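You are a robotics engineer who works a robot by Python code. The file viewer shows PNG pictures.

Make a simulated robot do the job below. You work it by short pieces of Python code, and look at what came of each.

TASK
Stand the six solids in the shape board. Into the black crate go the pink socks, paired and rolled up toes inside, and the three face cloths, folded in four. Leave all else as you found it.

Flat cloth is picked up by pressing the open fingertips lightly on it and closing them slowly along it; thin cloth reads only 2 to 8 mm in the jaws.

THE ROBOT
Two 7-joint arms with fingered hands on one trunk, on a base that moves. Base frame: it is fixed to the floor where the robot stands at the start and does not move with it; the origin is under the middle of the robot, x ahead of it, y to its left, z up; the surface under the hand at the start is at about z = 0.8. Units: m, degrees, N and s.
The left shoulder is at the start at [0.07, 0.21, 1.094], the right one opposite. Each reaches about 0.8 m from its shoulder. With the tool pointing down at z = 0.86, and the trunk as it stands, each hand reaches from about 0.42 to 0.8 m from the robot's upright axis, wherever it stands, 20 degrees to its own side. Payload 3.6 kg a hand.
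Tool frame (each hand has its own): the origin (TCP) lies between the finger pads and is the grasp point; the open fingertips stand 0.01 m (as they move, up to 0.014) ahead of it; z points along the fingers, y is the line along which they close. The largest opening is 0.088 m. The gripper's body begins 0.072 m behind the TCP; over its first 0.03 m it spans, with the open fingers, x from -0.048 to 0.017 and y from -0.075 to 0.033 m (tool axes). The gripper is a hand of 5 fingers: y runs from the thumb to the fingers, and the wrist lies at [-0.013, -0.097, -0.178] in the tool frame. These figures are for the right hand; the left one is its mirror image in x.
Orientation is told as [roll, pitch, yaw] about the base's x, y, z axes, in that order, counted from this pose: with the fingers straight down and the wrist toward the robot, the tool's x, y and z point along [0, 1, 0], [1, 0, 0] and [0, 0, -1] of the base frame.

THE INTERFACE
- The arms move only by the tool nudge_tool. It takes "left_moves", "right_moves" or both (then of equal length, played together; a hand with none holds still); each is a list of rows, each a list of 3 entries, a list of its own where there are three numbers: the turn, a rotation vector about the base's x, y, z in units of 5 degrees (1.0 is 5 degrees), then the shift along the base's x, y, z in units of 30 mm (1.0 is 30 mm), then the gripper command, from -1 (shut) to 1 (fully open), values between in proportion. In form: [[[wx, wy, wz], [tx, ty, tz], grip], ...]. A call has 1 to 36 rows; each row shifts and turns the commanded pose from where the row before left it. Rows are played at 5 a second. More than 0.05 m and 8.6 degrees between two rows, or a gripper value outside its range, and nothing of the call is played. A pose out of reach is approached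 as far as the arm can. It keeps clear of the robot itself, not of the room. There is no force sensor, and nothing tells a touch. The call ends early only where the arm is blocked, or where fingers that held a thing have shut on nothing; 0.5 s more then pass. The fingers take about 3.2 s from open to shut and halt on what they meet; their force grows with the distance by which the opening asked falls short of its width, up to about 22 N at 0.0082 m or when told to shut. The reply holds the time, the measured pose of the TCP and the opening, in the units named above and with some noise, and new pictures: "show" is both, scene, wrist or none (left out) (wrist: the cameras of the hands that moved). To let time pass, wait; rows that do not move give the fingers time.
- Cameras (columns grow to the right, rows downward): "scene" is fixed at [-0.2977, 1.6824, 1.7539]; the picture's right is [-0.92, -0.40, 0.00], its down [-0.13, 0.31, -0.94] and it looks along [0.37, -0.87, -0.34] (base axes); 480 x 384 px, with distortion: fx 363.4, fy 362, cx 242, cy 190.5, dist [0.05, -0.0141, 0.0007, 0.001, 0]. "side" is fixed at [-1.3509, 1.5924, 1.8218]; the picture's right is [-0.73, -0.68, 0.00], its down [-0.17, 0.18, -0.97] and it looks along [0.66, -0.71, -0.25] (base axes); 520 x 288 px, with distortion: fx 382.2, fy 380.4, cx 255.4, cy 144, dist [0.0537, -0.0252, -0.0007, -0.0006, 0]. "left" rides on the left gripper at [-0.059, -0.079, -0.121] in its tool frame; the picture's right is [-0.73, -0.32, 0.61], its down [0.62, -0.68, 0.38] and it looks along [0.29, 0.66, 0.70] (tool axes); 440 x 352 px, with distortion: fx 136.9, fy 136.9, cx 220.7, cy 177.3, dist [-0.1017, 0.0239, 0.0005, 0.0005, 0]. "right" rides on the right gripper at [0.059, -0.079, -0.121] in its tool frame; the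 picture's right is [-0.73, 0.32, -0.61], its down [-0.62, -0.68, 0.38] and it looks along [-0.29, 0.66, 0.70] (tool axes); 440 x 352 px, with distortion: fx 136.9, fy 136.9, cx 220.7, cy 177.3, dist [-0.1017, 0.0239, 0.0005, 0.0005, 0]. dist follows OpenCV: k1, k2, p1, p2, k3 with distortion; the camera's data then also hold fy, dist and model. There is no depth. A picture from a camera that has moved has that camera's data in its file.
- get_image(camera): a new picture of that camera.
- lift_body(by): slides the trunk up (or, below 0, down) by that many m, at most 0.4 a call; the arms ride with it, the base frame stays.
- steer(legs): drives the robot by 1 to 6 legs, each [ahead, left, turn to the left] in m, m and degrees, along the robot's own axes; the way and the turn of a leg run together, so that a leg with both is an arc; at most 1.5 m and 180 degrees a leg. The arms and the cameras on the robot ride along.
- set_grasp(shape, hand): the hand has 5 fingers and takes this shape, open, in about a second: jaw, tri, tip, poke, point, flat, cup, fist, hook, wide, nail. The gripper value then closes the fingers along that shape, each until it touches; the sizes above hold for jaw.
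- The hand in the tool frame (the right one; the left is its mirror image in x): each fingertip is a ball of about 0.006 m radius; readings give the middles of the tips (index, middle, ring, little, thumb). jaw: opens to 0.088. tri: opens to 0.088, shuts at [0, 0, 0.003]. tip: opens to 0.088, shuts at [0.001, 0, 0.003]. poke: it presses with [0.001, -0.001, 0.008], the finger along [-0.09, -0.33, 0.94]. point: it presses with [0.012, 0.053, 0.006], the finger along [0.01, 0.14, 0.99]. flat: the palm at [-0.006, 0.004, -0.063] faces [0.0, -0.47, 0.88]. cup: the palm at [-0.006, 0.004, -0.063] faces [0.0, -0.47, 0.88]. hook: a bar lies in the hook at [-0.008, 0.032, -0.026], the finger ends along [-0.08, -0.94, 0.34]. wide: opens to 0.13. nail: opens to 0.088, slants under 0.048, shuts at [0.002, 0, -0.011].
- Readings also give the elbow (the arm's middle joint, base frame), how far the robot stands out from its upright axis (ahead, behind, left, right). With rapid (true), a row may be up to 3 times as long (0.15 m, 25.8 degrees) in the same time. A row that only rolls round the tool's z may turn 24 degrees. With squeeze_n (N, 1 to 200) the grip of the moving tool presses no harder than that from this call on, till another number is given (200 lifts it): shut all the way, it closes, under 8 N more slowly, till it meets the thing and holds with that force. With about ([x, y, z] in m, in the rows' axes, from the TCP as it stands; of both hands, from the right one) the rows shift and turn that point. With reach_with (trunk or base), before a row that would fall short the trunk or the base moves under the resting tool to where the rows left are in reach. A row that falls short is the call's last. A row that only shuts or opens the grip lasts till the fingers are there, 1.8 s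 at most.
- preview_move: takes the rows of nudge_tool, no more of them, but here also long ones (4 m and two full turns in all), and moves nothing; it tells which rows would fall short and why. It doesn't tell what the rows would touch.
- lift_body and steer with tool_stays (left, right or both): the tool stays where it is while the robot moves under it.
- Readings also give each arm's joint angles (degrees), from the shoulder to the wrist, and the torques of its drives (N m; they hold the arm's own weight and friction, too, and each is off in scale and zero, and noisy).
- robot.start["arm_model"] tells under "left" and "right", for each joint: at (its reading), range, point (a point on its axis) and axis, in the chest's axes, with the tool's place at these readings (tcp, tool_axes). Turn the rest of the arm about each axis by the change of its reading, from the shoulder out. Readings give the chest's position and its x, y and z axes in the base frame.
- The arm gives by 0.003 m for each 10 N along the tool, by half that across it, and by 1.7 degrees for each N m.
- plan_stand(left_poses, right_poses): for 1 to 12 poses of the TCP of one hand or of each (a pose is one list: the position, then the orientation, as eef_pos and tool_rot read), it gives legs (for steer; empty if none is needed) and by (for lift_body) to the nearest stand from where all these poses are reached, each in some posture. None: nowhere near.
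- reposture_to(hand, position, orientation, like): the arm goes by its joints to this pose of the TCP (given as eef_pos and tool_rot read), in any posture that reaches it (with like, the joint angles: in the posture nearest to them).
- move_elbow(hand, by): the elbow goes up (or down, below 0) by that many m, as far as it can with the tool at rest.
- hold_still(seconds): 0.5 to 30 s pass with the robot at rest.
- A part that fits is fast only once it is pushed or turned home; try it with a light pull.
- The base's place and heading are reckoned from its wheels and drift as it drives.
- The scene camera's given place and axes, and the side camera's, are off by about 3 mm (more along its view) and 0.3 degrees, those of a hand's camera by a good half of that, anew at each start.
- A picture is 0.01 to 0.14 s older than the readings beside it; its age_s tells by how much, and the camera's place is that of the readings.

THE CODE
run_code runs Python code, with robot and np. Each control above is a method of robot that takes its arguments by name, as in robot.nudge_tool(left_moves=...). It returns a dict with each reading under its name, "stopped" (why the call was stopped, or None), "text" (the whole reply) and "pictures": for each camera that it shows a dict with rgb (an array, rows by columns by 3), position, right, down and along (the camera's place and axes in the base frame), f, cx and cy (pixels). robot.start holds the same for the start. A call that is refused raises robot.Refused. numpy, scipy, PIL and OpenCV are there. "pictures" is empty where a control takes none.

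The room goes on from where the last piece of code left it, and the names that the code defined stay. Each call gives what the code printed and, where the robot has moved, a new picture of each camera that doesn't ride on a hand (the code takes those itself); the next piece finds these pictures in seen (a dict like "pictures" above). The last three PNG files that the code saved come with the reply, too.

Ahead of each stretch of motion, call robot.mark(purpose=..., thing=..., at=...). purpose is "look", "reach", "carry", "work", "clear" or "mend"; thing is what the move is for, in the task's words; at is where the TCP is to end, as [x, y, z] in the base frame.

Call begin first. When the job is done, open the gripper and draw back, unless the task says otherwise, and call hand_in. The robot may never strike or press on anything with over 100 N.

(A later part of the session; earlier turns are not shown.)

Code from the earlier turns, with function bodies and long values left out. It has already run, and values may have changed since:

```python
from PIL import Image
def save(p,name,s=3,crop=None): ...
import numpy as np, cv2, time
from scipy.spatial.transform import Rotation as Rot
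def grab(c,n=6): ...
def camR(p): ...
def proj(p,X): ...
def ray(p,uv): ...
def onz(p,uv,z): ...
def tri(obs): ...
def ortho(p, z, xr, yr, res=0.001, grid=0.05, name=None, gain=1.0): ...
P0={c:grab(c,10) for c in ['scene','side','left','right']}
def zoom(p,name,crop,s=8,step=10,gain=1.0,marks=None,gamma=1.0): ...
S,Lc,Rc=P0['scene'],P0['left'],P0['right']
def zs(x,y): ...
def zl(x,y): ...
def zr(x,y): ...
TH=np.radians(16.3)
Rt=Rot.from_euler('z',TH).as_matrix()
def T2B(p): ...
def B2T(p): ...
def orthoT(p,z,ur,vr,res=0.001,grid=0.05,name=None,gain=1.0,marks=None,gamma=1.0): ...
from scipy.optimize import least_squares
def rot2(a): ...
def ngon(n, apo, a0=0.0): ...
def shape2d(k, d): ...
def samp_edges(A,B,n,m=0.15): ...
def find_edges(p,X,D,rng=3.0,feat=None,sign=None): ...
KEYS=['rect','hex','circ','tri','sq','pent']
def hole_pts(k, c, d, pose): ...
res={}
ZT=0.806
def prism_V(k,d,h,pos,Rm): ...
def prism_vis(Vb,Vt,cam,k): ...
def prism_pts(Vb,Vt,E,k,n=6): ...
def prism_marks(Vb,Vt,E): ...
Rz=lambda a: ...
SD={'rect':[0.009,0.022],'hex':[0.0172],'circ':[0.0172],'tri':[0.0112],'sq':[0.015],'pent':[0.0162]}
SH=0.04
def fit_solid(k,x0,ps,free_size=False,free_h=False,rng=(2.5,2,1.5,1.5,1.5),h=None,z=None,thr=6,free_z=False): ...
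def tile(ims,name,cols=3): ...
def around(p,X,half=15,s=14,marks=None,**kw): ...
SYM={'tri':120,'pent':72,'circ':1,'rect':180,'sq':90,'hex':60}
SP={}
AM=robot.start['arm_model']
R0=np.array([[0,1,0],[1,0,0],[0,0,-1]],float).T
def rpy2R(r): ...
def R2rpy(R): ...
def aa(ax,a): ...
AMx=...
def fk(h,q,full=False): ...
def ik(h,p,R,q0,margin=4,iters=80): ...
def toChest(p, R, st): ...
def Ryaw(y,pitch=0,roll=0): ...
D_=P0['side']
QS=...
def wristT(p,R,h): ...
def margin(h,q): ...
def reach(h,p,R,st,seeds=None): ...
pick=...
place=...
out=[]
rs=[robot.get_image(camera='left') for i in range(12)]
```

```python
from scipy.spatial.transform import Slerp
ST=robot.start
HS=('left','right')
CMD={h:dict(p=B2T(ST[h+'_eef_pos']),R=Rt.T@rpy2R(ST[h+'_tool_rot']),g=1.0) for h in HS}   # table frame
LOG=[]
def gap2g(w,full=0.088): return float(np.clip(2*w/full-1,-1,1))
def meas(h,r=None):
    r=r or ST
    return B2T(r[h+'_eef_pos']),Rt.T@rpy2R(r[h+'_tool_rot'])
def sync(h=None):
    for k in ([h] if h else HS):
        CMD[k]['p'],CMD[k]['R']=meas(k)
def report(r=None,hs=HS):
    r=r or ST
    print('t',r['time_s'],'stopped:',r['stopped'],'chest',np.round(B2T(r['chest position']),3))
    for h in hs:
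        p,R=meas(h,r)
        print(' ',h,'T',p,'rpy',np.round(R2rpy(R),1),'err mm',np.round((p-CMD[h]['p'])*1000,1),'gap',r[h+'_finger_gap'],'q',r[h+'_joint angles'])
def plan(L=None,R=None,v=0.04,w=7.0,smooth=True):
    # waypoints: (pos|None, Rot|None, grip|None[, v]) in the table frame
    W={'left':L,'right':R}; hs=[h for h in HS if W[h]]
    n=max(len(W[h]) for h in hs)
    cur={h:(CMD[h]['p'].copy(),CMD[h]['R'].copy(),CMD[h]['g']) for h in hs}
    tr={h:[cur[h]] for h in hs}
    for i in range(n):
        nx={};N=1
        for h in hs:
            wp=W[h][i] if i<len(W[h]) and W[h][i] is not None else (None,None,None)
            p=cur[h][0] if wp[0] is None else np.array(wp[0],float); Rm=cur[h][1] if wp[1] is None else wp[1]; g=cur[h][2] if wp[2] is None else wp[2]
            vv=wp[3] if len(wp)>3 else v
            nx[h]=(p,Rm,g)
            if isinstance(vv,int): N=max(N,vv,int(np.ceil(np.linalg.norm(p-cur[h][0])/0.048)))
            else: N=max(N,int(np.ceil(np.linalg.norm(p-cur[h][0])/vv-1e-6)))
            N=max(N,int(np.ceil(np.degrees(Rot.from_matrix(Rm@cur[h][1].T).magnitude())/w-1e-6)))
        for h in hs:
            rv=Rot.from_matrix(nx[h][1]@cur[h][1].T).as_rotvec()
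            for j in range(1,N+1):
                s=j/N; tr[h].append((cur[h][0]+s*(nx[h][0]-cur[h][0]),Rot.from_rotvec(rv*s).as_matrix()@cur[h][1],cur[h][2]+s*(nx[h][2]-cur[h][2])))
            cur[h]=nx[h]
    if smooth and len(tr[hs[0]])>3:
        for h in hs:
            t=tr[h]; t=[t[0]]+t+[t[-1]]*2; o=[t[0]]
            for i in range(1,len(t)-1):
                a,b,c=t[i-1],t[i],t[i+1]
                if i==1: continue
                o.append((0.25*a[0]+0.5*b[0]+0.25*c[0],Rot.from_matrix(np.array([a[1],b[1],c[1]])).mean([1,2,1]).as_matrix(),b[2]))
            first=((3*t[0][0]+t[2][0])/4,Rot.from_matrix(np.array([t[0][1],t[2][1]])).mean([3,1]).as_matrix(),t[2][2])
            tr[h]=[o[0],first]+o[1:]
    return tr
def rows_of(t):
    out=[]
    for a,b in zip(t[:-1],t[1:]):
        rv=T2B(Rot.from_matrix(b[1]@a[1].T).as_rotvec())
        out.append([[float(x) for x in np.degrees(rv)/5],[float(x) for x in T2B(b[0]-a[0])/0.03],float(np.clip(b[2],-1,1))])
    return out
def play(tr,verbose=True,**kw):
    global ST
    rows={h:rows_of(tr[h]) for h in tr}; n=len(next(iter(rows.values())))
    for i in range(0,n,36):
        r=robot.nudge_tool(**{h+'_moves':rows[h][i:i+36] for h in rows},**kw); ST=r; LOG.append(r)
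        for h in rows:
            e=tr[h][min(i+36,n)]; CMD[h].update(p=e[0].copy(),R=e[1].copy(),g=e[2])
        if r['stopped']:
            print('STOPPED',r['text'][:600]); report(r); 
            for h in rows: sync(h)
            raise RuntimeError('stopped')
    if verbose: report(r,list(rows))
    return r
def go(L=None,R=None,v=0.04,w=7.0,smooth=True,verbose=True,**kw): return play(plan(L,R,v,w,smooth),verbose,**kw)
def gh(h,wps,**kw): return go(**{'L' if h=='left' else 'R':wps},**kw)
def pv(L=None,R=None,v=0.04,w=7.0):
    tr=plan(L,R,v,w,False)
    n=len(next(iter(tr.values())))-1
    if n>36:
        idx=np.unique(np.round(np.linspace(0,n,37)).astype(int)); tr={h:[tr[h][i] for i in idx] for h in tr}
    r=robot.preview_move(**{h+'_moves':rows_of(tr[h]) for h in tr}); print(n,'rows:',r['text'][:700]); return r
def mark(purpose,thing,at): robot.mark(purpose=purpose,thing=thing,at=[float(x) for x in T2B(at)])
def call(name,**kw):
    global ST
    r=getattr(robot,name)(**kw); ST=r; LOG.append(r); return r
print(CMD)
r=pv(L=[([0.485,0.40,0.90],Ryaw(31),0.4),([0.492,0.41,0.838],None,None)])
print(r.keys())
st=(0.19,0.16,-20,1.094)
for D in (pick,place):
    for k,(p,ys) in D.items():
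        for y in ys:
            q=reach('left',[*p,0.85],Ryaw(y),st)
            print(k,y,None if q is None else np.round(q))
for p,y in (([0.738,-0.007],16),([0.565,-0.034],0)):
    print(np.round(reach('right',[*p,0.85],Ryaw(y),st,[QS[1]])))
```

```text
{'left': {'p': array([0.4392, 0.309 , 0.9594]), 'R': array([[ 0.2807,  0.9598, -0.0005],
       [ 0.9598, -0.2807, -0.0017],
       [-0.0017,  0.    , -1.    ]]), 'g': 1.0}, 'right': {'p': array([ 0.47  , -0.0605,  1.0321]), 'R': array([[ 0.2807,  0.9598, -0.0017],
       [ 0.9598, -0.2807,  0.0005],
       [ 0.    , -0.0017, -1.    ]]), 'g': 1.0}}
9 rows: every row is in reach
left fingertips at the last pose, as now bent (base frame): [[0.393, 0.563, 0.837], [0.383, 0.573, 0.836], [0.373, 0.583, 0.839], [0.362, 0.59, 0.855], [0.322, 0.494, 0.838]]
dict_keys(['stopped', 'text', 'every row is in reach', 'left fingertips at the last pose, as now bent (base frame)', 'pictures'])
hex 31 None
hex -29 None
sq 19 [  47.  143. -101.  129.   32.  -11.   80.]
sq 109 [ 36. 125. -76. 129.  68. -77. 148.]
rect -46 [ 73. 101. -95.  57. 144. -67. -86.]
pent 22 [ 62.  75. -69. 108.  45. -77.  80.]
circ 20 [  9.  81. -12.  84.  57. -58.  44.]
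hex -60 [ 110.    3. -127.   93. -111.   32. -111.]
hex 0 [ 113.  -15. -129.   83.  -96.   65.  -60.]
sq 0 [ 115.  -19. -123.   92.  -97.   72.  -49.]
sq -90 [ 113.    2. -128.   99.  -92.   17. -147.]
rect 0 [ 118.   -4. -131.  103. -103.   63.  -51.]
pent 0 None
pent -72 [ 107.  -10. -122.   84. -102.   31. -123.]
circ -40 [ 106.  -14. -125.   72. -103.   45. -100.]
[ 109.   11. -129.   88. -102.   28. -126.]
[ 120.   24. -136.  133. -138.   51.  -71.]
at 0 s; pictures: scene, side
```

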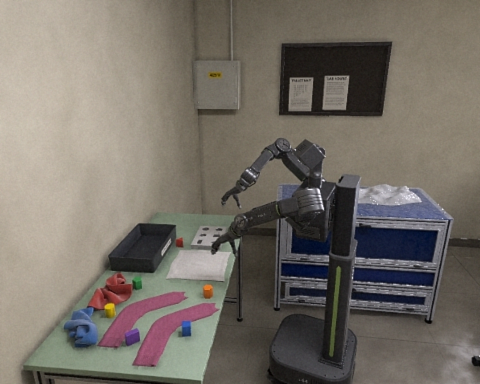

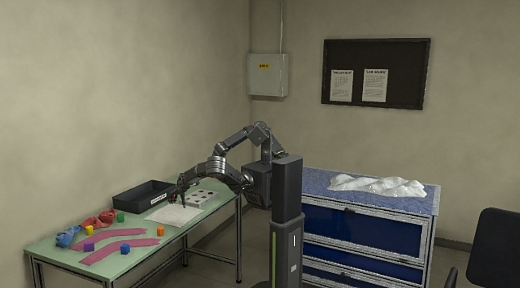

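```python
r=pv(L=[([0.492,0.41,0.885],Ryaw(-29),0.45),([0.492,0.41,0.838],None,None)])
mark('reach','orange hexagon solid',[0.492,0.41,0.838])
r=call('set_grasp',shape='tri',hand='left'); print(r['left_fingertips'],r['left_finger_gap'])
go(L=[([0.492,0.41,0.885],Ryaw(-29),0.4)],v=0.03)
print(ST['left_fingertips'])
p1=grab('left',10)
zoom(p1,'a.png',(0,0,440,352),3,20)
x,sc,mk=fit_solid('hex',SP['hex'],[p1],free_h=False,h=0.043,rng=(5,4,3,2,1.5))
print(B2T([x[0],x[1],0]),np.degrees(x[2]-TH),x[3:],sc)
Image.fromarray(around(p1,[x[0],x[1],0.83],50,10,marks=mk[0])).save('b.png')
```

```text
6 rows: every row is in reach
left fingertips at the last pose, as now bent (base frame): [[0.403, 0.515, 0.837], [0.407, 0.529, 0.836], [0.41, 0.542, 0.839], [0.411, 0.555, 0.855], [0.307, 0.542, 0.838]]
[[-0.0076, 0.0491, 0.0028], [0.0062, 0.05, 0.0032], [0.0207, -0.007, -0.0422], [0.0312, -0.0083, -0.0478], [0.0003, -0.0498, 0.001]] 0.0864
t 3.6 stopped: None chest [0.002 0.002 1.094]
  left T [0.4915 0.4094 0.8856] rpy [ -0.2   0.1 -29.1] err mm [-0.5 -0.6  0.6] gap 0.0636 q [51.4, 114.6, -71.9, 106.8, 120.8, -35.5, -33.2]
[[-0.0063, 0.0361, 0.0038], [0.0066, 0.0373, 0.0024], [0.0208, -0.0049, -0.0467], [0.0301, -0.0069, -0.0519], [-0.0004, -0.0378, 0.0026]]
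[0.4945 0.4089 0.    ] 31.047043846132773 [0.043  0.806  0.0172] 0.1538542206746509
at 4 s; pictures: scene, side, a.png, b.png
```

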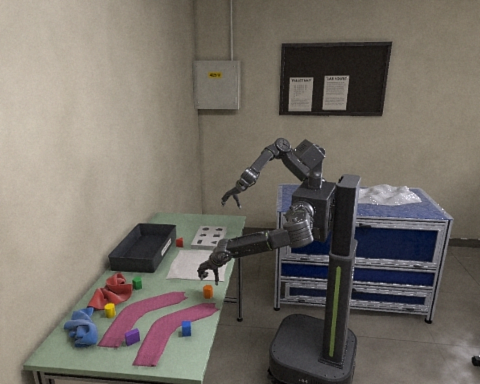

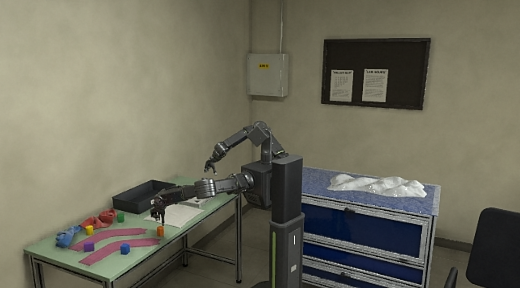

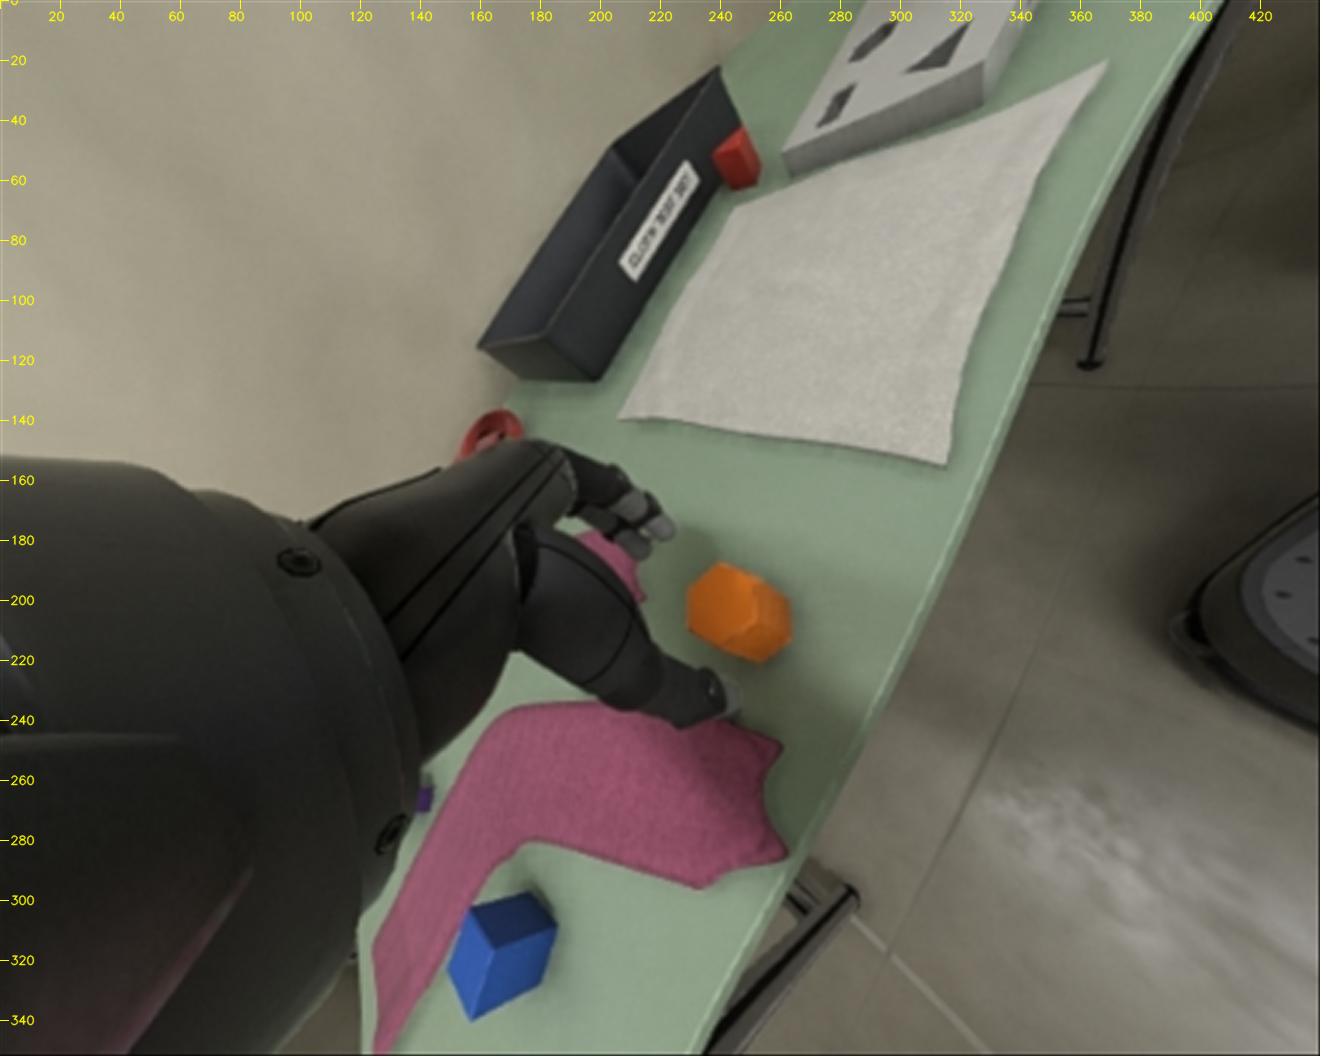

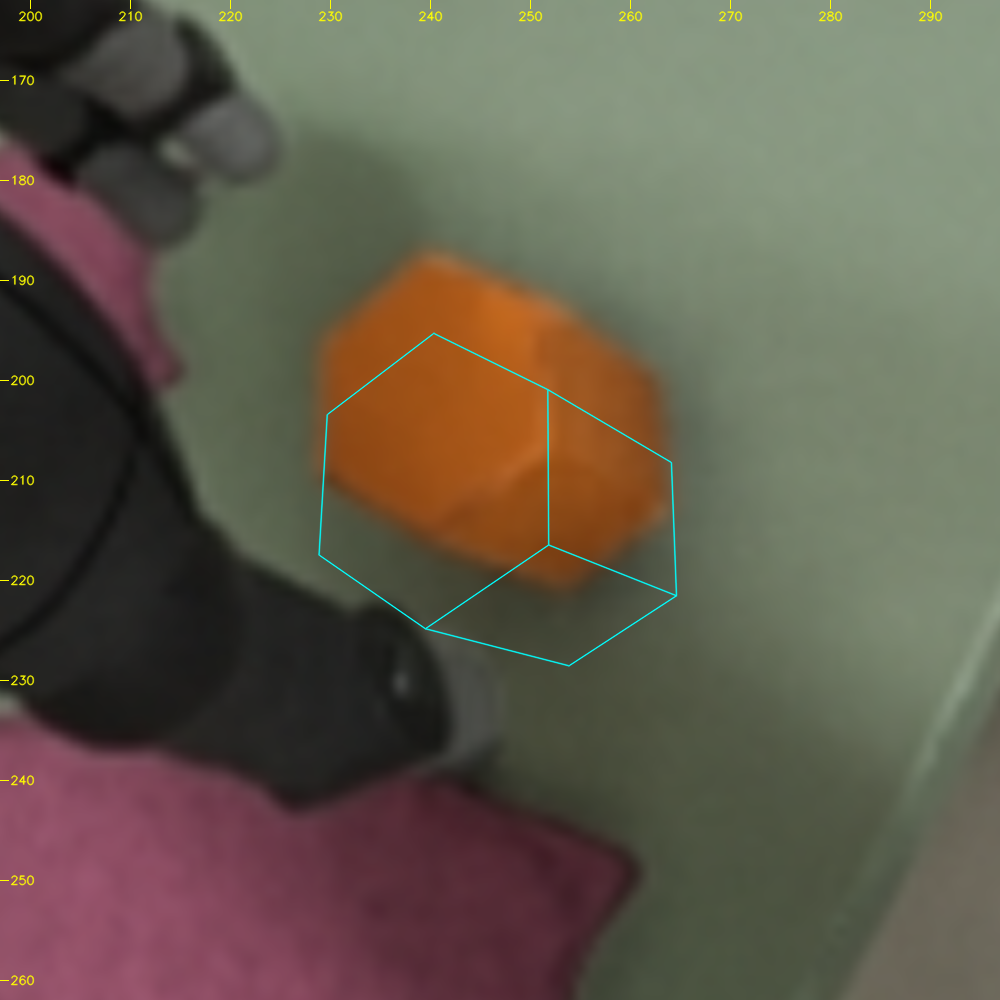

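```python
HUE={'hex':(25,14),'tri':(3,14),'sq':(222,18),'rect':(275,22),'circ':(52,12),'pent':(130,22)}
def cmask(p,k,smin=0.45):
    hsv=cv2.cvtColor(p['f32']/255.,cv2.COLOR_RGB2HSV)
    dh=np.abs((hsv[...,0]-HUE[k][0]+180)%360-180)
    return (dh<HUE[k][1])&(hsv[...,1]>smin)&(hsv[...,2]>0.08)
def blob(p,k,X):
    m=cmask(p,k).astype(np.uint8); n,lab,stt,cen=cv2.connectedComponentsWithStats(m)
    uv=proj(p,X); best=None
    for i in range(1,n):
        if stt[i,4]<30: continue
        d=np.linalg.norm(cen[i]-uv)
        if best is None or d<best[0]: best=(d,i)
    return lab==best[1],cen[best[1]]
def locate(k,p,x0,h=None,show=None,dyaw=(-15,-8,0,8,15),**kw):
    h=SH if h is None else h
    m,c=blob(p,k,[x0[0],x0[1],ZT+h/2]); X=onz(p,c,ZT+h/2); best=None
    for da in (dyaw if k!='circ' else [0]):
        x,sc,mk=fit_solid(k,[X[0],X[1],x0[2]+np.radians(da)],[p],h=h,rng=(4,3,2,1.5,1.5),thr=3,**kw)
        if best is None or sc>best[1]: best=(x,sc,mk)
    x,sc,mk=best
    print(k,'T',B2T([x[0],x[1],0])[:2],'yaw',round(np.degrees(x[2]-TH),1),x[3:],'score',round(sc,2))
    im=around(p,[x[0],x[1],ZT+h/2],35,12,marks=mk[0],gamma=0.8)
    if show: Image.fromarray(im).save(show)
    return x,im
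SH=0.043
xa,ia=locate('hex',p1,SP['hex'])
xb,ib=locate('hex',p1,SP['hex'],free_size=True,free_h=True)
xc,ic=locate('sq',p1,SP['sq'],free_size=True,free_h=True)
xd,id_=locate('sq',Lc,SP['sq'],free_size=True,free_h=True)
tile([ia,ib,ic,id_],'a.png',2)
```

```text
hex T [0.5014 0.3992] yaw 32.8 [0.043  0.806  0.0172] score 0.62
hex T [0.5023 0.3992] yaw 33.0 [0.041 0.806 0.018] score 0.76
sq T [0.5306 0.6266] yaw 15.7 [0.042  0.806  0.0156] score 0.85
sq T [0.5321 0.6267] yaw 15.5 [0.0426 0.806  0.0155] score 0.84
at 4 s; pictures: a.png
```

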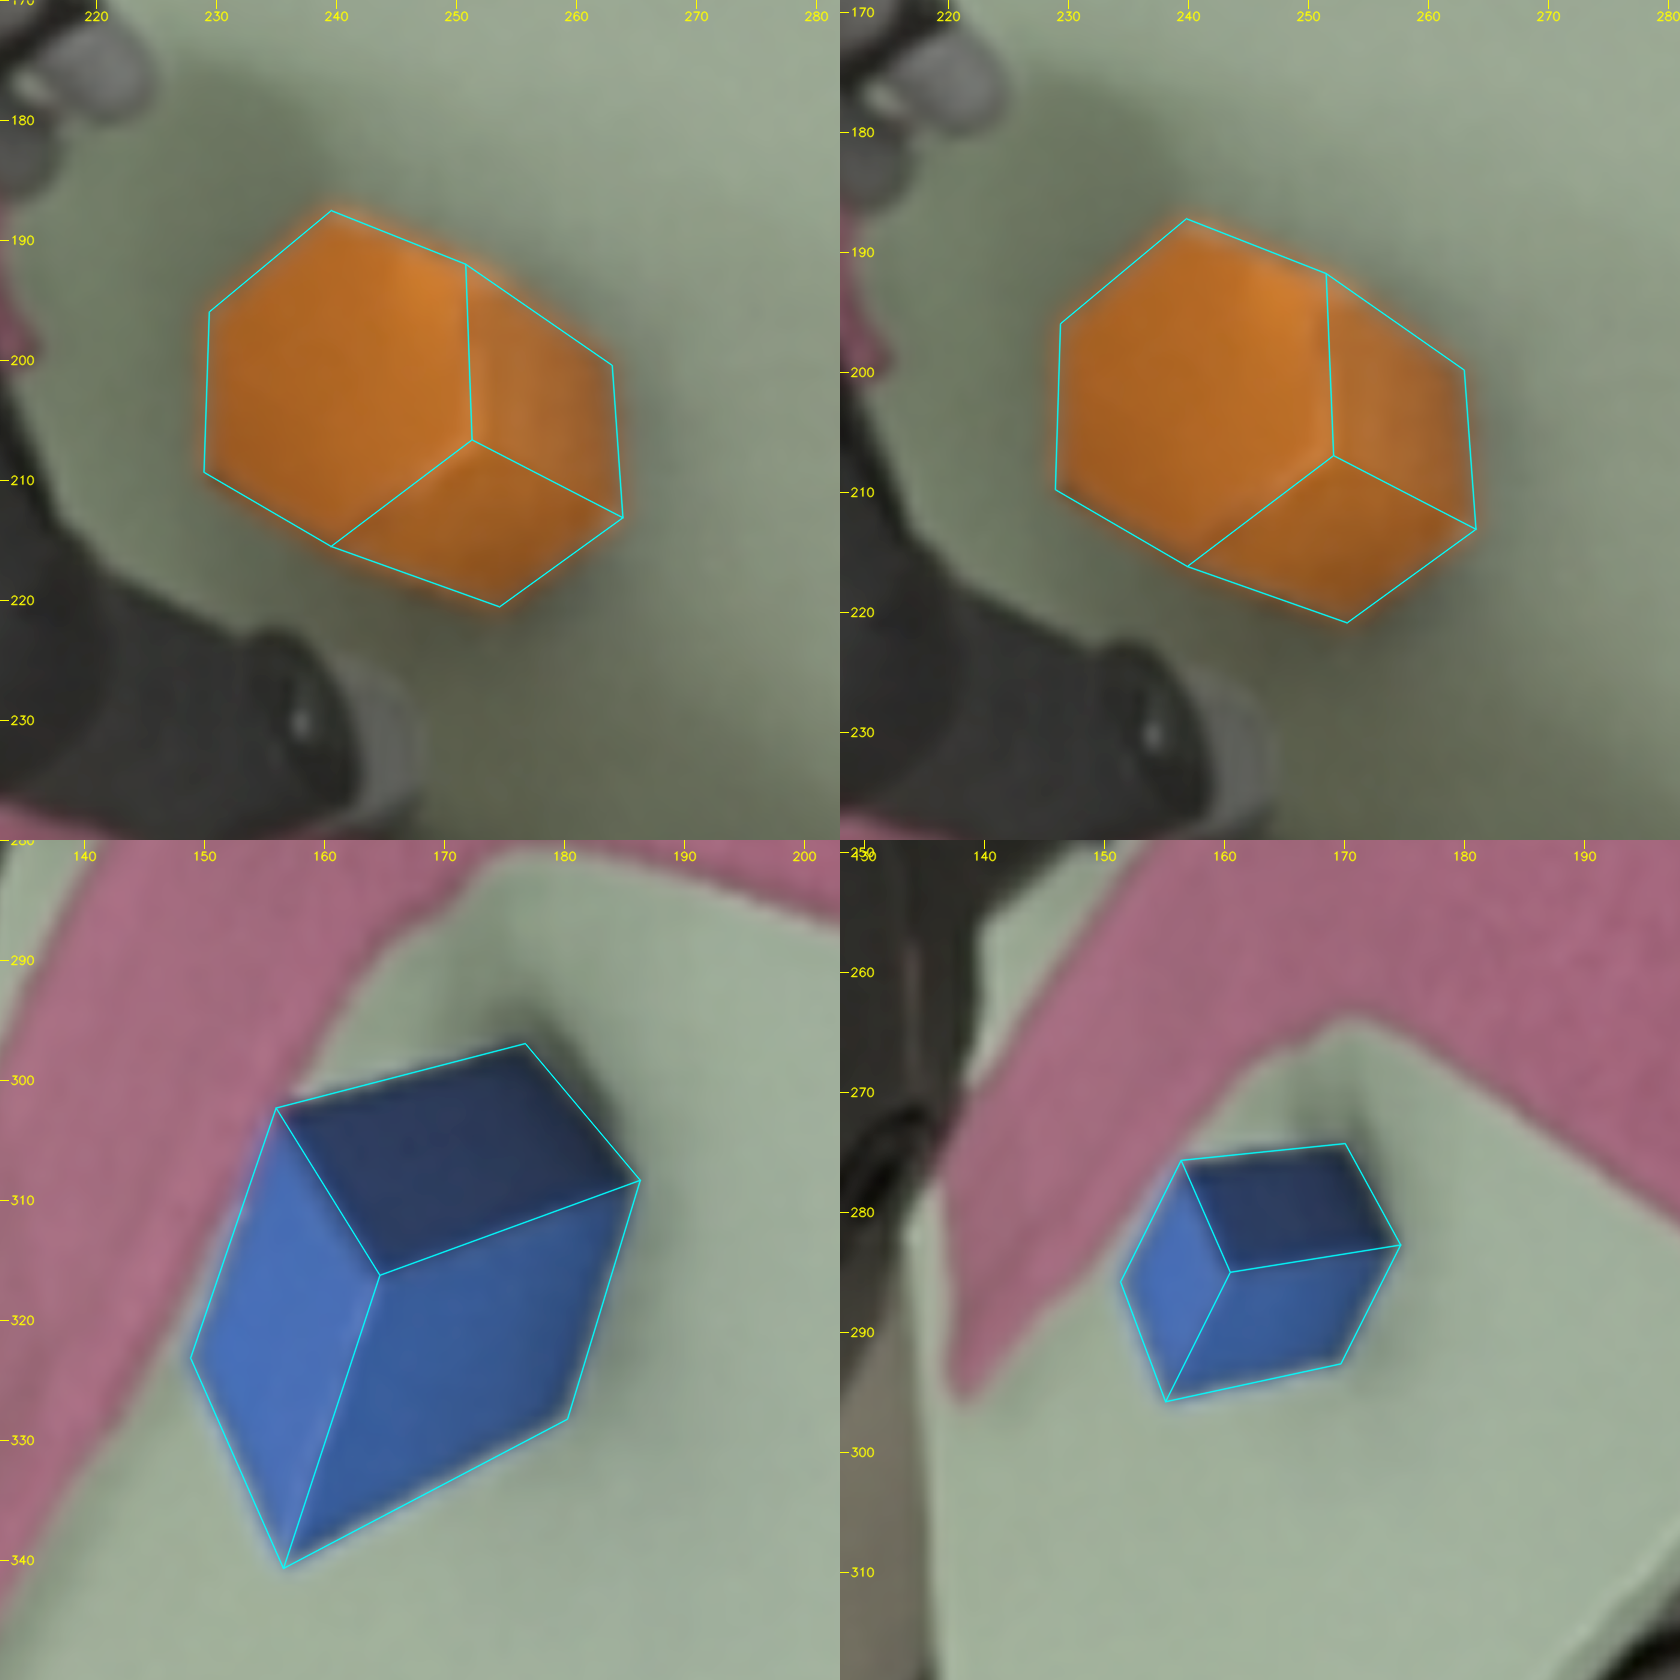

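```python
CAL={c:np.zeros(6) for c in ('scene','side','left','right')}
def corr(p,c6):
    q=dict(p); R=camR(p); q['position']=p['position']+R.T@c6[:3]
    R2=(R.T@Rot.from_rotvec(c6[3:]).as_matrix()).T
    q['right'],q['down'],q['along']=R2; return q
def cal(p): return corr(p['raw'],CAL[p['cam']])|{'raw':p['raw'],'cam':p['cam']}
def wrap(p,c): return cal({'raw':p,'cam':c})
def snap(c,n=8): return wrap(grab(c,n),c)
for c in P0: P0[c]=wrap(P0[c],c)
p1=wrap(p1,'left')
PIT=0.078
HG={'rect':(.5,1),'hex':(.5,0),'circ':(.5,-1),'tri':(-.5,1),'sq':(-.5,0),'pent':(-.5,-1)}
V={'ZT':np.array([0.806]),'SH':np.array([0.042]),'pit':np.array([0.078,0.078]),'board0':np.r_[T2B([0.599,-0.112,0.833]),TH+np.radians(0.9)]}
for k in KEYS:
    V['hd_'+k]=np.array(res[k][2:]); V['sd_'+k]=np.array(SD[k])+0.0005
    V['s0_'+k]=np.r_[SP[k][:2]+T2B([0.009,-0.011,0])[:2],SP[k][2]]
V['s0_hex']=xb[:3].copy(); V['s0_sq']=xc[:3].copy()
for c in CAL: V['cal_'+c]=CAL[c].copy()
V['cal_scene'][3:]=[0,0,0]
OBS=[]   # (picture, kind, key, posevar)
def geom(V,o,E=None,cam=None):
    p,kind,k,pvn=o
    if kind=='hole':
        X,D=hole_pts(k,np.array(HG[k])*V['pit'],V['hd_'+k],V[pvn]); return X,D,None
    x=V[pvn]; Vb,Vt=prism_V(k,V['sd_'+k],V['SH'][0],np.r_[x[:2],V['ZT'][0]],Rz(x[2]))
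    if E is None: E=prism_vis(Vb,Vt,cam,k)
    X,D,K=prism_pts(Vb,Vt,E,k); return X,D,E
def BA(V,OBS,rngs=(3,2,1.5,1.2),fixed=(),verbose=True):
    pics=[]; 
    for o in OBS:
        if not any(o[0]['raw'] is q['raw'] for q in pics): pics.append(o[0])
    pid=[[i for i,q in enumerate(pics) if q['raw'] is o[0]['raw']][0] for o in OBS]
    V=dict(V)
    for i,q in enumerate(pics): V['pp%d'%i]=np.zeros(6)
    used={'ZT','SH','pit'}|{o[3] for o in OBS}|{('hd_' if o[1]=='hole' else 'sd_')+o[2] for o in OBS}|{'cal_'+q['cam'] for q in pics}|{'pp%d'%i for i,q in enumerate(pics) if q['cam'] in HS}
    names=[n for n in V if n in used and n not in fixed]; sl={};i=0
    for n in names: sl[n]=slice(i,i+len(V[n])); i+=len(V[n])
    def un(x): W=dict(V); W.update({n:x[sl[n]] for n in names}); return W
    def cams(W): return [corr(q['raw'],W['cal_'+q['cam']]+W['pp%d'%i]) for i,q in enumerate(pics)]
    x=np.concatenate([V[n] for n in names]); x_in=x.copy()
    sig=np.full(len(x),0.02); mu=x.copy()
    for n in names:
        if n.startswith('cal_'):
            sig[sl[n]]=[.002]*3+[np.radians(.2)]*3 if n[4:] in HS else [.003,.003,.006]+[np.radians(.35)]*3; mu[sl[n]]=0
        elif n.startswith('pp'): sig[sl[n]]=[.0004]*3+[np.radians(.05)]*3
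        elif n.startswith('s') and n[1]!='d': sig[sl[n]]=[.02,.02,.3]
        elif n[1]=='d': sig[sl[n]]=0.002
    for rg in rngs:
        W=un(x); C=cams(W); M=[]
        for o,i in zip(OBS,pid):
            X,D,E=geom(W,o,None,C[i]['position']); e,n,w=find_edges(C[i],X,D,rg); M.append((E,e,n,(w>3.5)*1.))
        def f(x):
            W=un(x); C=cams(W); out=[]
            for o,i,(E,e,n,w) in zip(OBS,pid,M):
                r=((proj(C[i],geom(W,o,E)[0])-e)*n).sum(1)*w
                s=0.35*max(1,rg/1.5); out.append(np.sign(r)*np.sqrt(np.log1p((r/s)**2))*0.7)
            return np.concatenate(out+[(x-mu)/sig])
        r=least_squares(f,x,x_scale=sig,max_nfev=8); x=r.x
    cov=np.linalg.inv(r.jac.T@r.jac); sd=np.sqrt(np.diag(cov)); W=un(x)
    if verbose:
        for n in names:
            if n.startswith('cal'): print(n,W[n][:3]*1000,np.degrees(W[n][3:]),'sd',sd[sl[n]][:3]*1000)
            elif n.startswith('pp'): pass
            elif n.startswith('board'): print(n,B2T(W[n][:3]),np.degrees(W[n][3]-TH),'sd',sd[sl[n]]*1000)
            elif n[0]=='s' and n[1]!='d': print(n,B2T([*W[n][:2],0])[:2],np.degrees(W[n][2]-TH))
            else: print(n,W[n]*1000,'sd',sd[sl[n]]*1000)
    return {k:v for k,v in W.items() if not k.startswith('pp')}
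# first bring the fixed cameras in by a point adjustment
for nm in ('scene','side'):
    p=P0[nm]; ks=['hex','sq','circ','rect','pent']
    c=np.array([blob(p,k,np.r_[V['s0_'+k][:2],0.827])[1] for k in ks]); X=np.array([np.r_[V['s0_'+k][:2],0.827] for k in ks])
    r=least_squares(lambda w:(proj(corr(p['raw'],np.r_[0,0,0,w,0]),X)-c).ravel(),[0,0]); V['cal_'+nm]=np.r_[0,0,0,r.x,0]; print(nm,np.degrees(r.x),r.fun)
for k in KEYS:
    OBS+=[(P0['right'],'hole',k,'board0'),(P0['scene'],'solid',k,'s0_'+k)]
    if k!='pent': OBS+=[(P0['left'],'hole',k,'board0')]
    if k!='tri': OBS+=[(P0['side'],'solid',k,'s0_'+k)]
OBS+=[(p1,'hole',k,'board0') for k in ('rect','tri','hex')]+[(p1,'solid',k,'s0_'+k) for k in ('hex','sq','tri')]+[(P0['left'],'solid',k,'s0_'+k) for k in ('sq','tri')]+[(P0['right'],'solid','tri','s0_tri')]
OBS+=[(P0['scene'],'hole',k,'board0') for k in ('rect','hex','circ','pent')]
V['s0_tri'][:2]=T2B([0.742,-0.018,0])[:2]
t0=time.time(); V=BA(V,OBS,rngs=(4,3,2,1.5,1.2)); print(time.time()-t0)
```

```text
scene [ 0.2369 -0.1756] [-0.8979  0.9867 -0.1845 -0.7005  0.3178 -0.1564  0.2394 -0.2015  0.3856  0.2077]
side [0.015  0.1782] [-0.5638  0.2315  0.2506 -0.3521  0.2898 -0.2877  0.4516  0.2023 -0.5146  0.2523]
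ZT [802.1729] sd [1.6639]
SH [42.842] sd [0.3011]
pit [80.3411 79.9745] sd [0.4413 0.4293]
board0 [ 0.6042 -0.1164  0.826 ] 0.8917571266061102 sd [1.8465 1.7198 1.7056 2.9173]
hd_rect [10.7594 23.5655] sd [0.3218 0.5126]
sd_rect [10.3198 22.6001] sd [0.6428 0.3429]
s0_rect [0.7104 0.6974] 132.73147221300732
hd_hex [18.8091] sd [0.2581]
sd_hex [18.0594] sd [0.1546]
s0_hex [0.5013 0.4015] 33.490165569789546
hd_circ [19.0084] sd [0.3153]
sd_circ [18.0813] sd [0.4995]
s0_circ [0.8575 0.5686] -17.1107090833639
hd_tri [12.9143] sd [0.2162]
sd_tri [11.9814] sd [0.1547]
s0_tri [ 0.7458 -0.0178] 20.30359579800039
hd_sq [16.5668] sd [0.2569]
sd_sq [15.8433] sd [0.12]
s0_sq [0.5308 0.633 ] 15.569703154152183
hd_pent [18.076] sd [0.3926]
sd_pent [16.9297] sd [0.38]
s0_pent [0.8242 0.3774] -48.26000963876705
cal_scene [ 0.1655 -1.8267  1.8803] [-0.0323 -0.2683  0.0262] sd [2.5515 2.5299 3.7746]
cal_side [-0.601  -0.0703  0.2822] [-0.0113  0.0505 -0.2635] sd [2.7614 2.7602 4.9897]
cal_left [ 0.0757  2.0628 -0.9857] [-0.2535  0.2049  0.0747] sd [1.4128 1.4297 1.4589]
cal_right [ 0.5446 -0.6788  1.4941] [-0.0112  0.105   0.0169] sd [1.5966 1.5409 1.5196]
30.200382232666016
at 4 s; pictures: none, as the robot has not moved
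```

```python
def adopt():
    global ZT,SH
    for c in CAL: CAL[c]=V['cal_'+c].copy()
    ZT=float(V['ZT'][0]); SH=float(V['SH'][0])
    for k in KEYS: SD[k]=list(V['sd_'+k])
adopt()
x=V['s0_hex']; c=B2T([x[0],x[1],0]); yaw=np.degrees(x[2]-TH)-60
g=np.r_[c[:2],0.837]
mark('reach','orange hexagon solid',g)
go(L=[([g[0],g[1],0.862],Ryaw(yaw),0.3),(g,None,0.2)],v=0.015)
p2=snap('left')
x2,im=locate('hex',p2,x); 
print(ST['left_fingertips'])
tp,tR=meas('left')
tips=[T2B(tp+tR@np.array(t)) for t in ST['left_fingertips']]
tile([im,around(p2,T2B(tp),35,12,marks=tips,gamma=0.6)],'a.png',2)
```

```text
t 5.2 stopped: None chest [0.003 0.002 1.094]
  left T [0.5002 0.4006 0.8379] rpy [ -0.3   0.  -26.9] err mm [-1.1 -0.9  0.9] gap 0.054 q [47.5, 110.0, -75.2, 106.1, 116.2, -27.0, -28.8]
hex T [0.5012 0.4018] yaw 34.3 [0.0428 0.8022 0.0181] score 0.5
[[-0.0073, 0.0323, 0.0032], [0.0089, 0.0316, 0.002], [0.0209, -0.0053, -0.0464], [0.031, -0.0077, -0.0517], [-0.0004, -0.0329, 0.0022]]
at 5 s; pictures: scene, side, a.png
```

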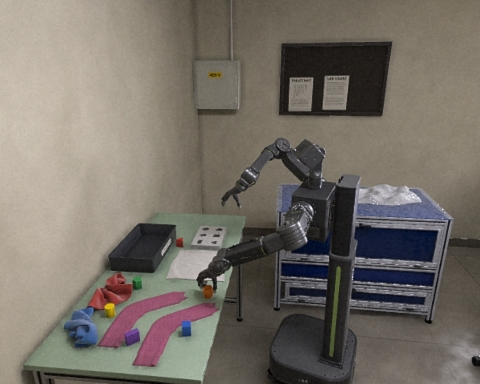

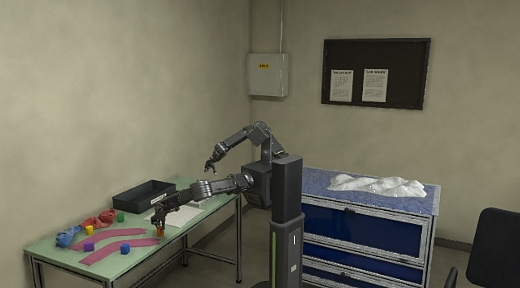

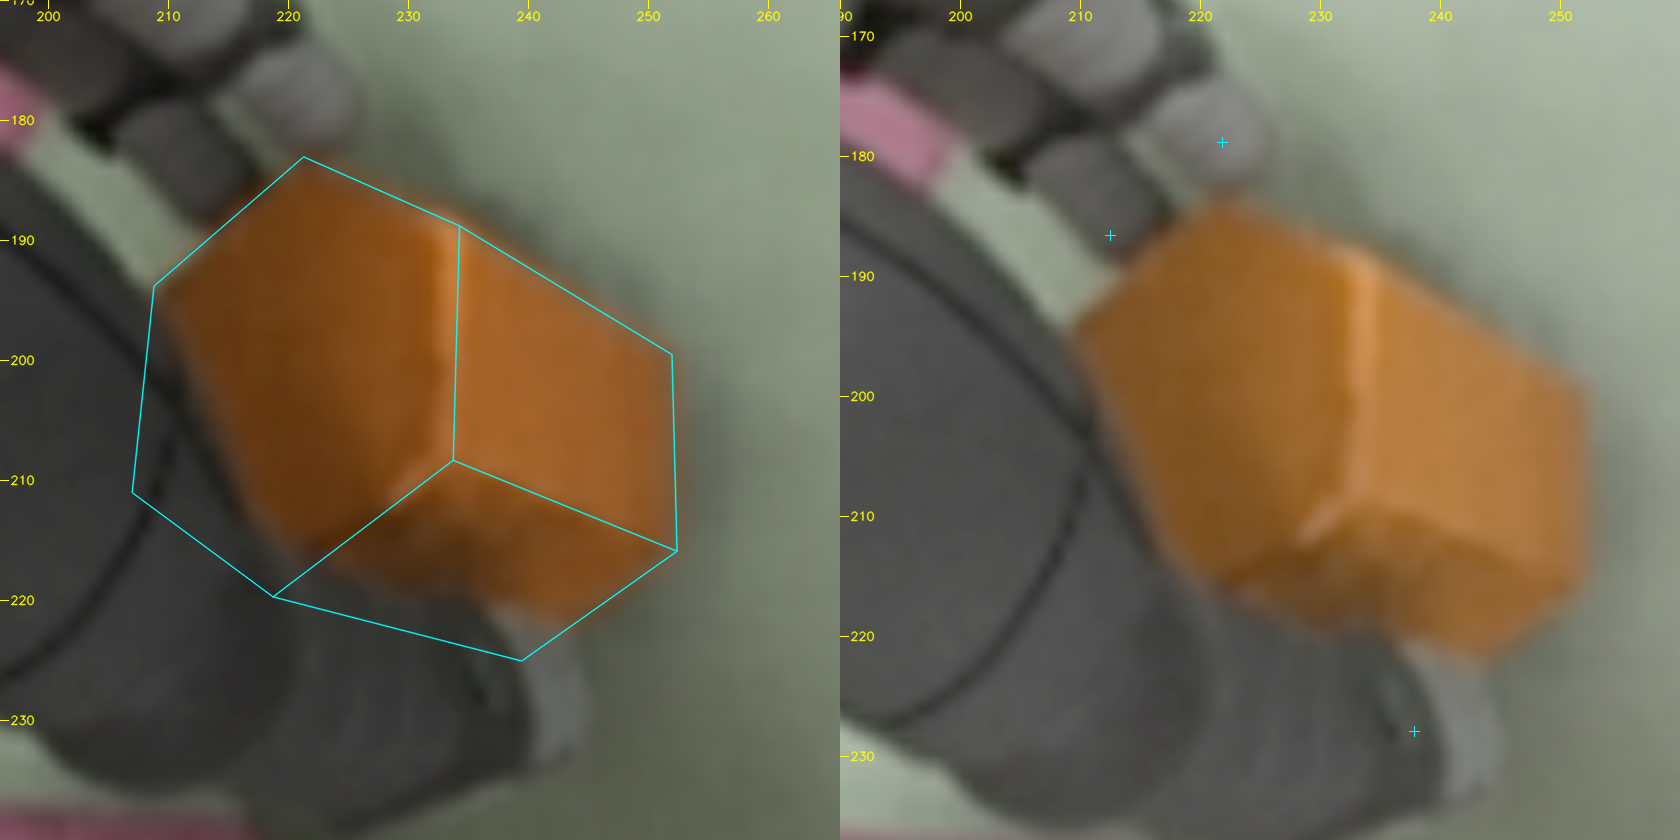

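```python
OBS+=[(p2,'solid','sq','s0_sq'),(p2,'solid','tri','s0_tri')]
r=go(L=[(None,None,-1.0)],squeeze_n=10)
print(ST['left_fingertips'])
p3=snap('left')
mark('carry','orange hexagon solid',[0.644,-0.116,0.845])
go(L=[([0.50,0.39,0.89],None,None)],v=0.02)
p4=snap('left',12)
tp,tR=meas('left')
tile([around(p3,T2B(g),35,12,gamma=0.7),around(p4,T2B(tp),35,12,gamma=0.7)],'a.png',2)
```

```text
t 7.1 stopped: None chest [0.003 0.002 1.094]
  left T [0.5002 0.4006 0.8379] rpy [ -0.3   0.  -26.9] err mm [-1.1 -0.9  0.9] gap 0.03 q [47.5, 110.0, -75.2, 106.1, 116.1, -26.9, -28.8]
[[-0.0066, 0.0201, 0.0026], [0.0074, 0.0194, 0.003], [0.0212, -0.0062, -0.0516], [0.0297, -0.0067, -0.0562], [0.0, -0.025, 0.0031]]
t 8.5 stopped: None chest [0.002 0.001 1.094]
  left T [0.499  0.3894 0.8909] rpy [ -0.2   0.  -26.4] err mm [-1.  -0.6  0.9] gap 0.0292 q [47.4, 114.3, -67.2, 110.2, 114.1, -33.2, -21.9]
at 9 s; pictures: scene, side, a.png
```

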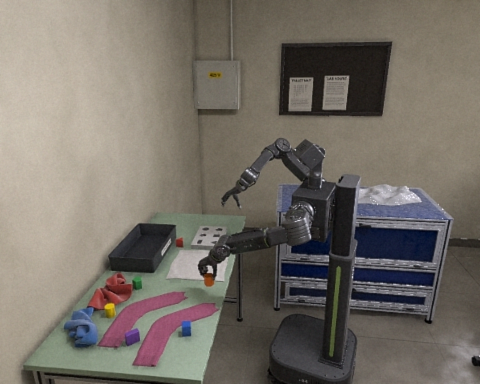

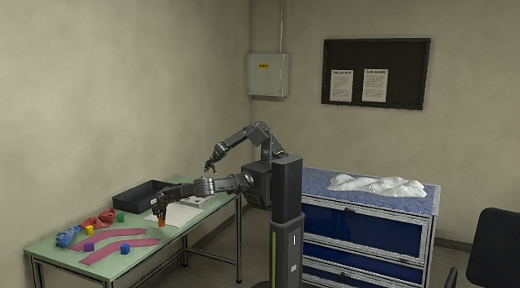

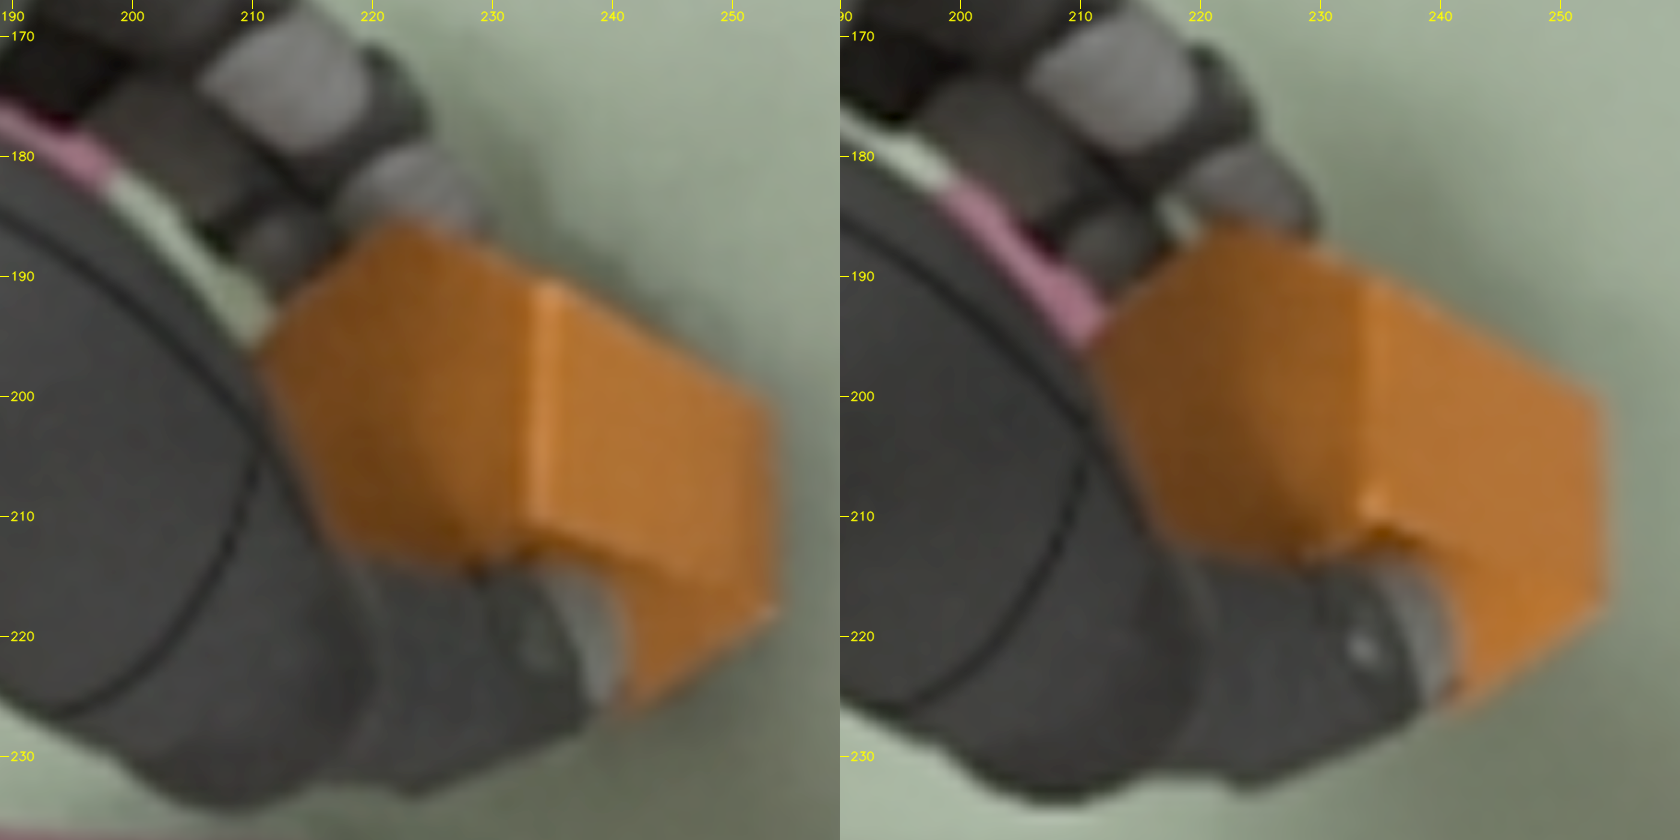

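```python
def bestq(h,p,R,st,q0=None,branch=-1):
    # sweep the elbow circle; best joint margin within the wrist branch (sign of j6), ignoring j5/j7 when small
    pc,Rc_=toChest(p,R,st); best=(-99,None)
    seeds=[np.array([a,b,c,90,90,-30,20.]) if branch<0 else np.array([a,b,c,90,-90,40,-80.]) for a,b,c in ((35,120,-50),(70,70,-70),(110,10,-120),(60,20,-70))]
    for s in seeds:
        for mg in (25,15,8,3):
            if mg<=best[0]: break
            q,e=ik(h,pc,Rc_,s,margin=mg,iters=40)
            if e<1e-3:
                m=margin(h,q).min()
                if m>best[0]: best=(m,q)
                break
    return best
tasks=[('hexP',[0.644,-0.116],-60),('sq',[0.531,0.633],15),('sqP',[0.564,-0.117],0),('sqP',[0.564,-0.117],-90),('rect',[0.71,0.697],-47),('rectP',[0.643,-0.036],0),('pent',[0.824,0.377],24),('pent',[0.824,0.377],-48),('pentP',[0.565,-0.197],-71),('circ',[0.857,0.569],0),('circP',[0.645,-0.196],-55)]
for st in [(0,0,-16.3,1.094),(0.19,0.15,-16.3,1.094),(0.19,0.15,-16.3,1.2),(0.17,0.16,-26,1.15),(0.21,0.16,-26,1.2)]:
    print(st,[(n,int(bestq('left',[*p,0.85],Ryaw(y),st)[0])) for n,p,y in tasks],[int(bestq('right',[*p,0.85],Ryaw(y),st,branch=1)[0]) for p,y in (([0.75,-0.016],20),([0.568,-0.037],1))])
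```

```text
(0, 0, -16.3, 1.094) [('hexP', 26), ('sq', 42), ('sqP', 15), ('sqP', 25), ('rect', -99), ('rectP', 18), ('pent', -99), ('pent', -99), ('pentP', 29), ('circ', -99), ('circP', 30)] [-99, 21]
(0.19, 0.15, -16.3, 1.094) [('hexP', 27), ('sq', 8), ('sqP', 3), ('sqP', 26), ('rect', 11), ('rectP', 15), ('pent', 16), ('pent', 25), ('pentP', 16), ('circ', 25), ('circP', 15)] [25, 8]
(0.19, 0.15, -16.3, 1.2) [('hexP', 30), ('sq', 25), ('sqP', 3), ('sqP', 28), ('rect', 15), ('rectP', 15), ('pent', 25), ('pent', 33), ('pentP', 15), ('circ', 40), ('circP', 12)] [25, 3]
(0.17, 0.16, -26, 1.15) [('hexP', 30), ('sq', 8), ('sqP', 8), ('sqP', 27), ('rect', 8), ('rectP', 9), ('pent', 15), ('pent', 39), ('pentP', 27), ('circ', 48), ('circP', 25)] [15, 15]
(0.21, 0.16, -26, 1.2) [('hexP', 28), ('sq', 25), ('sqP', 3), ('sqP', 27), ('rect', 9), ('rectP', 8), ('pent', 15), ('pent', 52), ('pentP', 25), ('circ', 55), ('circP', 25)] [25, 8]
at 9 s; pictures: none, as the robot has not moved
```

```python
def holeT(k,bn='board0'):
    b=V[bn]; c=rot2(b[3])@(np.array(HG[k])*V['pit'])+b[:2]
    return B2T([c[0],c[1],b[2]]),np.degrees(b[3]-TH)
def thumb_mask(p,h):
    # dark/grey blob of the thumb and hand, as seen by the hand's own camera
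    hsv=cv2.cvtColor(p['f32']/255.,cv2.COLOR_RGB2HSV)
    poly=np.array([[0,150],[150,150],[188,172],[203,186],[213,199],[221,208],[236,208],[244,214],[244,232],[230,245],[100,352],[0,352]])
    if h=='right': poly[:,0]=441-poly[:,0]
    m=np.zeros(hsv.shape[:2],np.uint8); cv2.fillPoly(m,[poly],1)
    return cv2.dilate((m&(hsv[...,1]<0.3)).astype(np.uint8),np.ones((5,5),np.uint8))>0
def fit_held(k,ps,h,pos0,R0_,sz=0.0007,stilt=1.5,rngs=(4,3,2,1.5,1.2),thr=3,verbose=True,masks=None):
    # pos0: middle of the solid's bottom (base frame)
    ms=masks or [thumb_mask(p,h) if p['cam']==h else ~cv2.dilate(cmask(p,k).astype(np.uint8),np.ones((3,3),np.uint8)).astype(bool) for p in ps]
    x=np.zeros(6); sig=np.r_[.004,.004,sz,np.radians([stilt,stilt,8 if k!='circ' else .01])]
    def pose(x):
        Rm=Rot.from_rotvec(x[3:]).as_matrix()@R0_; c=pos0+R0_@[0,0,0.032]+x[:3]; return c-Rm@[0,0,0.032],Rm
    Vf=lambda x:prism_V(k,SD[k],SH,*pose(x))
    for rg in rngs:
        ob=[]
        for p,m in zip(ps,ms):
            Vb,Vt=Vf(x); E=prism_vis(Vb,Vt,p['position'],k); X,D,K=prism_pts(Vb,Vt,E,k,8)
            e,n,w=find_edges(p,X,D,rg); ii=np.clip(np.round(e).astype(int),0,[m.shape[1]-1,m.shape[0]-1]); jj=np.clip(np.round(proj(p,X)).astype(int),0,[m.shape[1]-1,m.shape[0]-1])
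            ww=(w>thr)*~m[ii[:,1],ii[:,0]]*~m[jj[:,1],jj[:,0]]*np.where(np.char.endswith(K,'in'),0.35,1.)
            ob.append((p,E,e,n,ww))
        s=0.3*max(1,rg/1.2)
        def f(x):
            Vb,Vt=Vf(x); r=np.concatenate([((proj(p,prism_pts(Vb,Vt,E,k,8)[0])-e)*n).sum(1) for p,E,e,n,w in ob]); w=np.concatenate([o[4] for o in ob])
            return np.r_[np.sign(r)*np.sqrt(np.log1p((r/s)**2))*0.7*w,x/sig]
        r=least_squares(f,x,x_scale=sig); x=r.x
    pos,Rm=pose(x); e=Rot.from_matrix(Rt.T@Rm).as_euler('xyz',degrees=True)
    cov=np.linalg.inv(r.jac.T@r.jac)
    if verbose: print('held',k,'bottom T',B2T(pos),'rpy',np.round(e,1),'dx',np.round(B2T(x[:3])*1000,1),'sd',np.round(np.sqrt(np.diag(cov))*[1000,1000,1000,57,57,57],2),'n',int((np.concatenate([o[4] for o in ob])>0).sum()))
    ims=[]
    for (p,E,e,n,w) in ob:
        c=pos+Rm@[0,0,0.02]; u,v=np.round(proj(p,c)).astype(int)
        im=around(p,c,40,10,marks=prism_marks(*Vf(x),E),gamma=0.75)
        for q in e[w>0]: cv2.circle(im,tuple(np.round((q-[u-40,v-40])*10).astype(int).tolist()),2,(255,255,255),-1)
        ims.append(im)
    return pos,Rm,ims
def camT(p): return p['position'],camR(p).T
def to_cam(p,pos,Rm): c,R=camT(p); return R.T@(pos-c),R.T@Rm
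def from_cam(p,pc,Rm): c,R=camT(p); return c+R@pc,R@Rm
pos,Rm,im3=fit_held('hex',[p3],'left',np.r_[x2[:2],ZT],Rz(x2[2]),sz=0.0003,stilt=0.5)
pos,Rm,im4=fit_held('hex',[p4],'left',*from_cam(p4,*to_cam(p3,pos,Rm)))
HELD={'left':to_cam(p4,pos,Rm)}
tile(im3+im4,'a.png',2)
hp,hy=holeT('hex'); print(hp,hy)
def place_target(h,k,p,hp,hy,yaw_near,above):
    # command pose that brings the held solid upright over the hole
    pos,Rm=from_cam(p,*HELD[h]); pT=B2T(pos); RT=Rt.T@Rm
    best=None
    for n in range(-6,7):
        Rg=Rz(np.radians(hy+n*SYM[k]))
        if k=='circ': Rg=Rz(np.radians(R2rpy(RT@R0)[2]+yaw_near-R2rpy(CMD[h]['R'])[2]))
        dR=Rg@RT.T; Rn=dR@CMD[h]['R']; d=abs((R2rpy(Rn)[2]-yaw_near+180)%360-180)
        if best is None or d<best[0]: best=(d,dR,Rn)
    _,dR,Rn=best
    tp=meas(h)[0]
    return CMD[h]['p']+(hp+[0,0,above])-(tp+dR@(pT-tp)),Rn
tp,tR=place_target('left','hex',p4,hp,hy,-60,0.014); print(tp,R2rpy(tR))
Lw=[([0.56,0.15,0.895],Ryaw(-43),None),(tp+[0,0.0,0.012],tR,None),(tp,tR,None,2)]
Rw=[([0.49,-0.24,0.99],Ryaw(5),None),([0.50,-0.35,0.95],Ryaw(20),None)]
pv(L=Lw,R=Rw);
```

```text
held hex bottom T [0.4983 0.4025 0.8022] rpy [-0.   0.1 34. ] dx [-2.8  0.8  0. ] sd [0.3  0.21 0.29 0.39 0.43 1.39] n 36
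held hex bottom T [0.497  0.391  0.8554] rpy [-0.3  0.1 35.6] dx [-0.2 -0.1  0.1] sd [0.58 0.26 0.61 0.72 0.95 1.2 ] n 28
[ 0.6444 -0.1158  0.826 ] 0.8917571266061102
[ 0.6461 -0.1178  0.8746] [  0.1864   0.202  -61.2497]
17 rows: every row is in reach
left fingertips at the last pose, as now bent (base frame): [[0.661, 0.048, 0.872], [0.671, 0.058, 0.872], [0.663, 0.085, 0.93], [0.67, 0.092, 0.934], [0.635, 0.084, 0.872]]
right fingertips at the last pose, as now bent (base frame): [[0.614, -0.163, 0.949], [0.623, -0.174, 0.948], [0.631, -0.185, 0.951], [0.637, -0.197, 0.967], [0.537, -0.226, 0.95]]
at 9 s; pictures: scene, side, a.png
```

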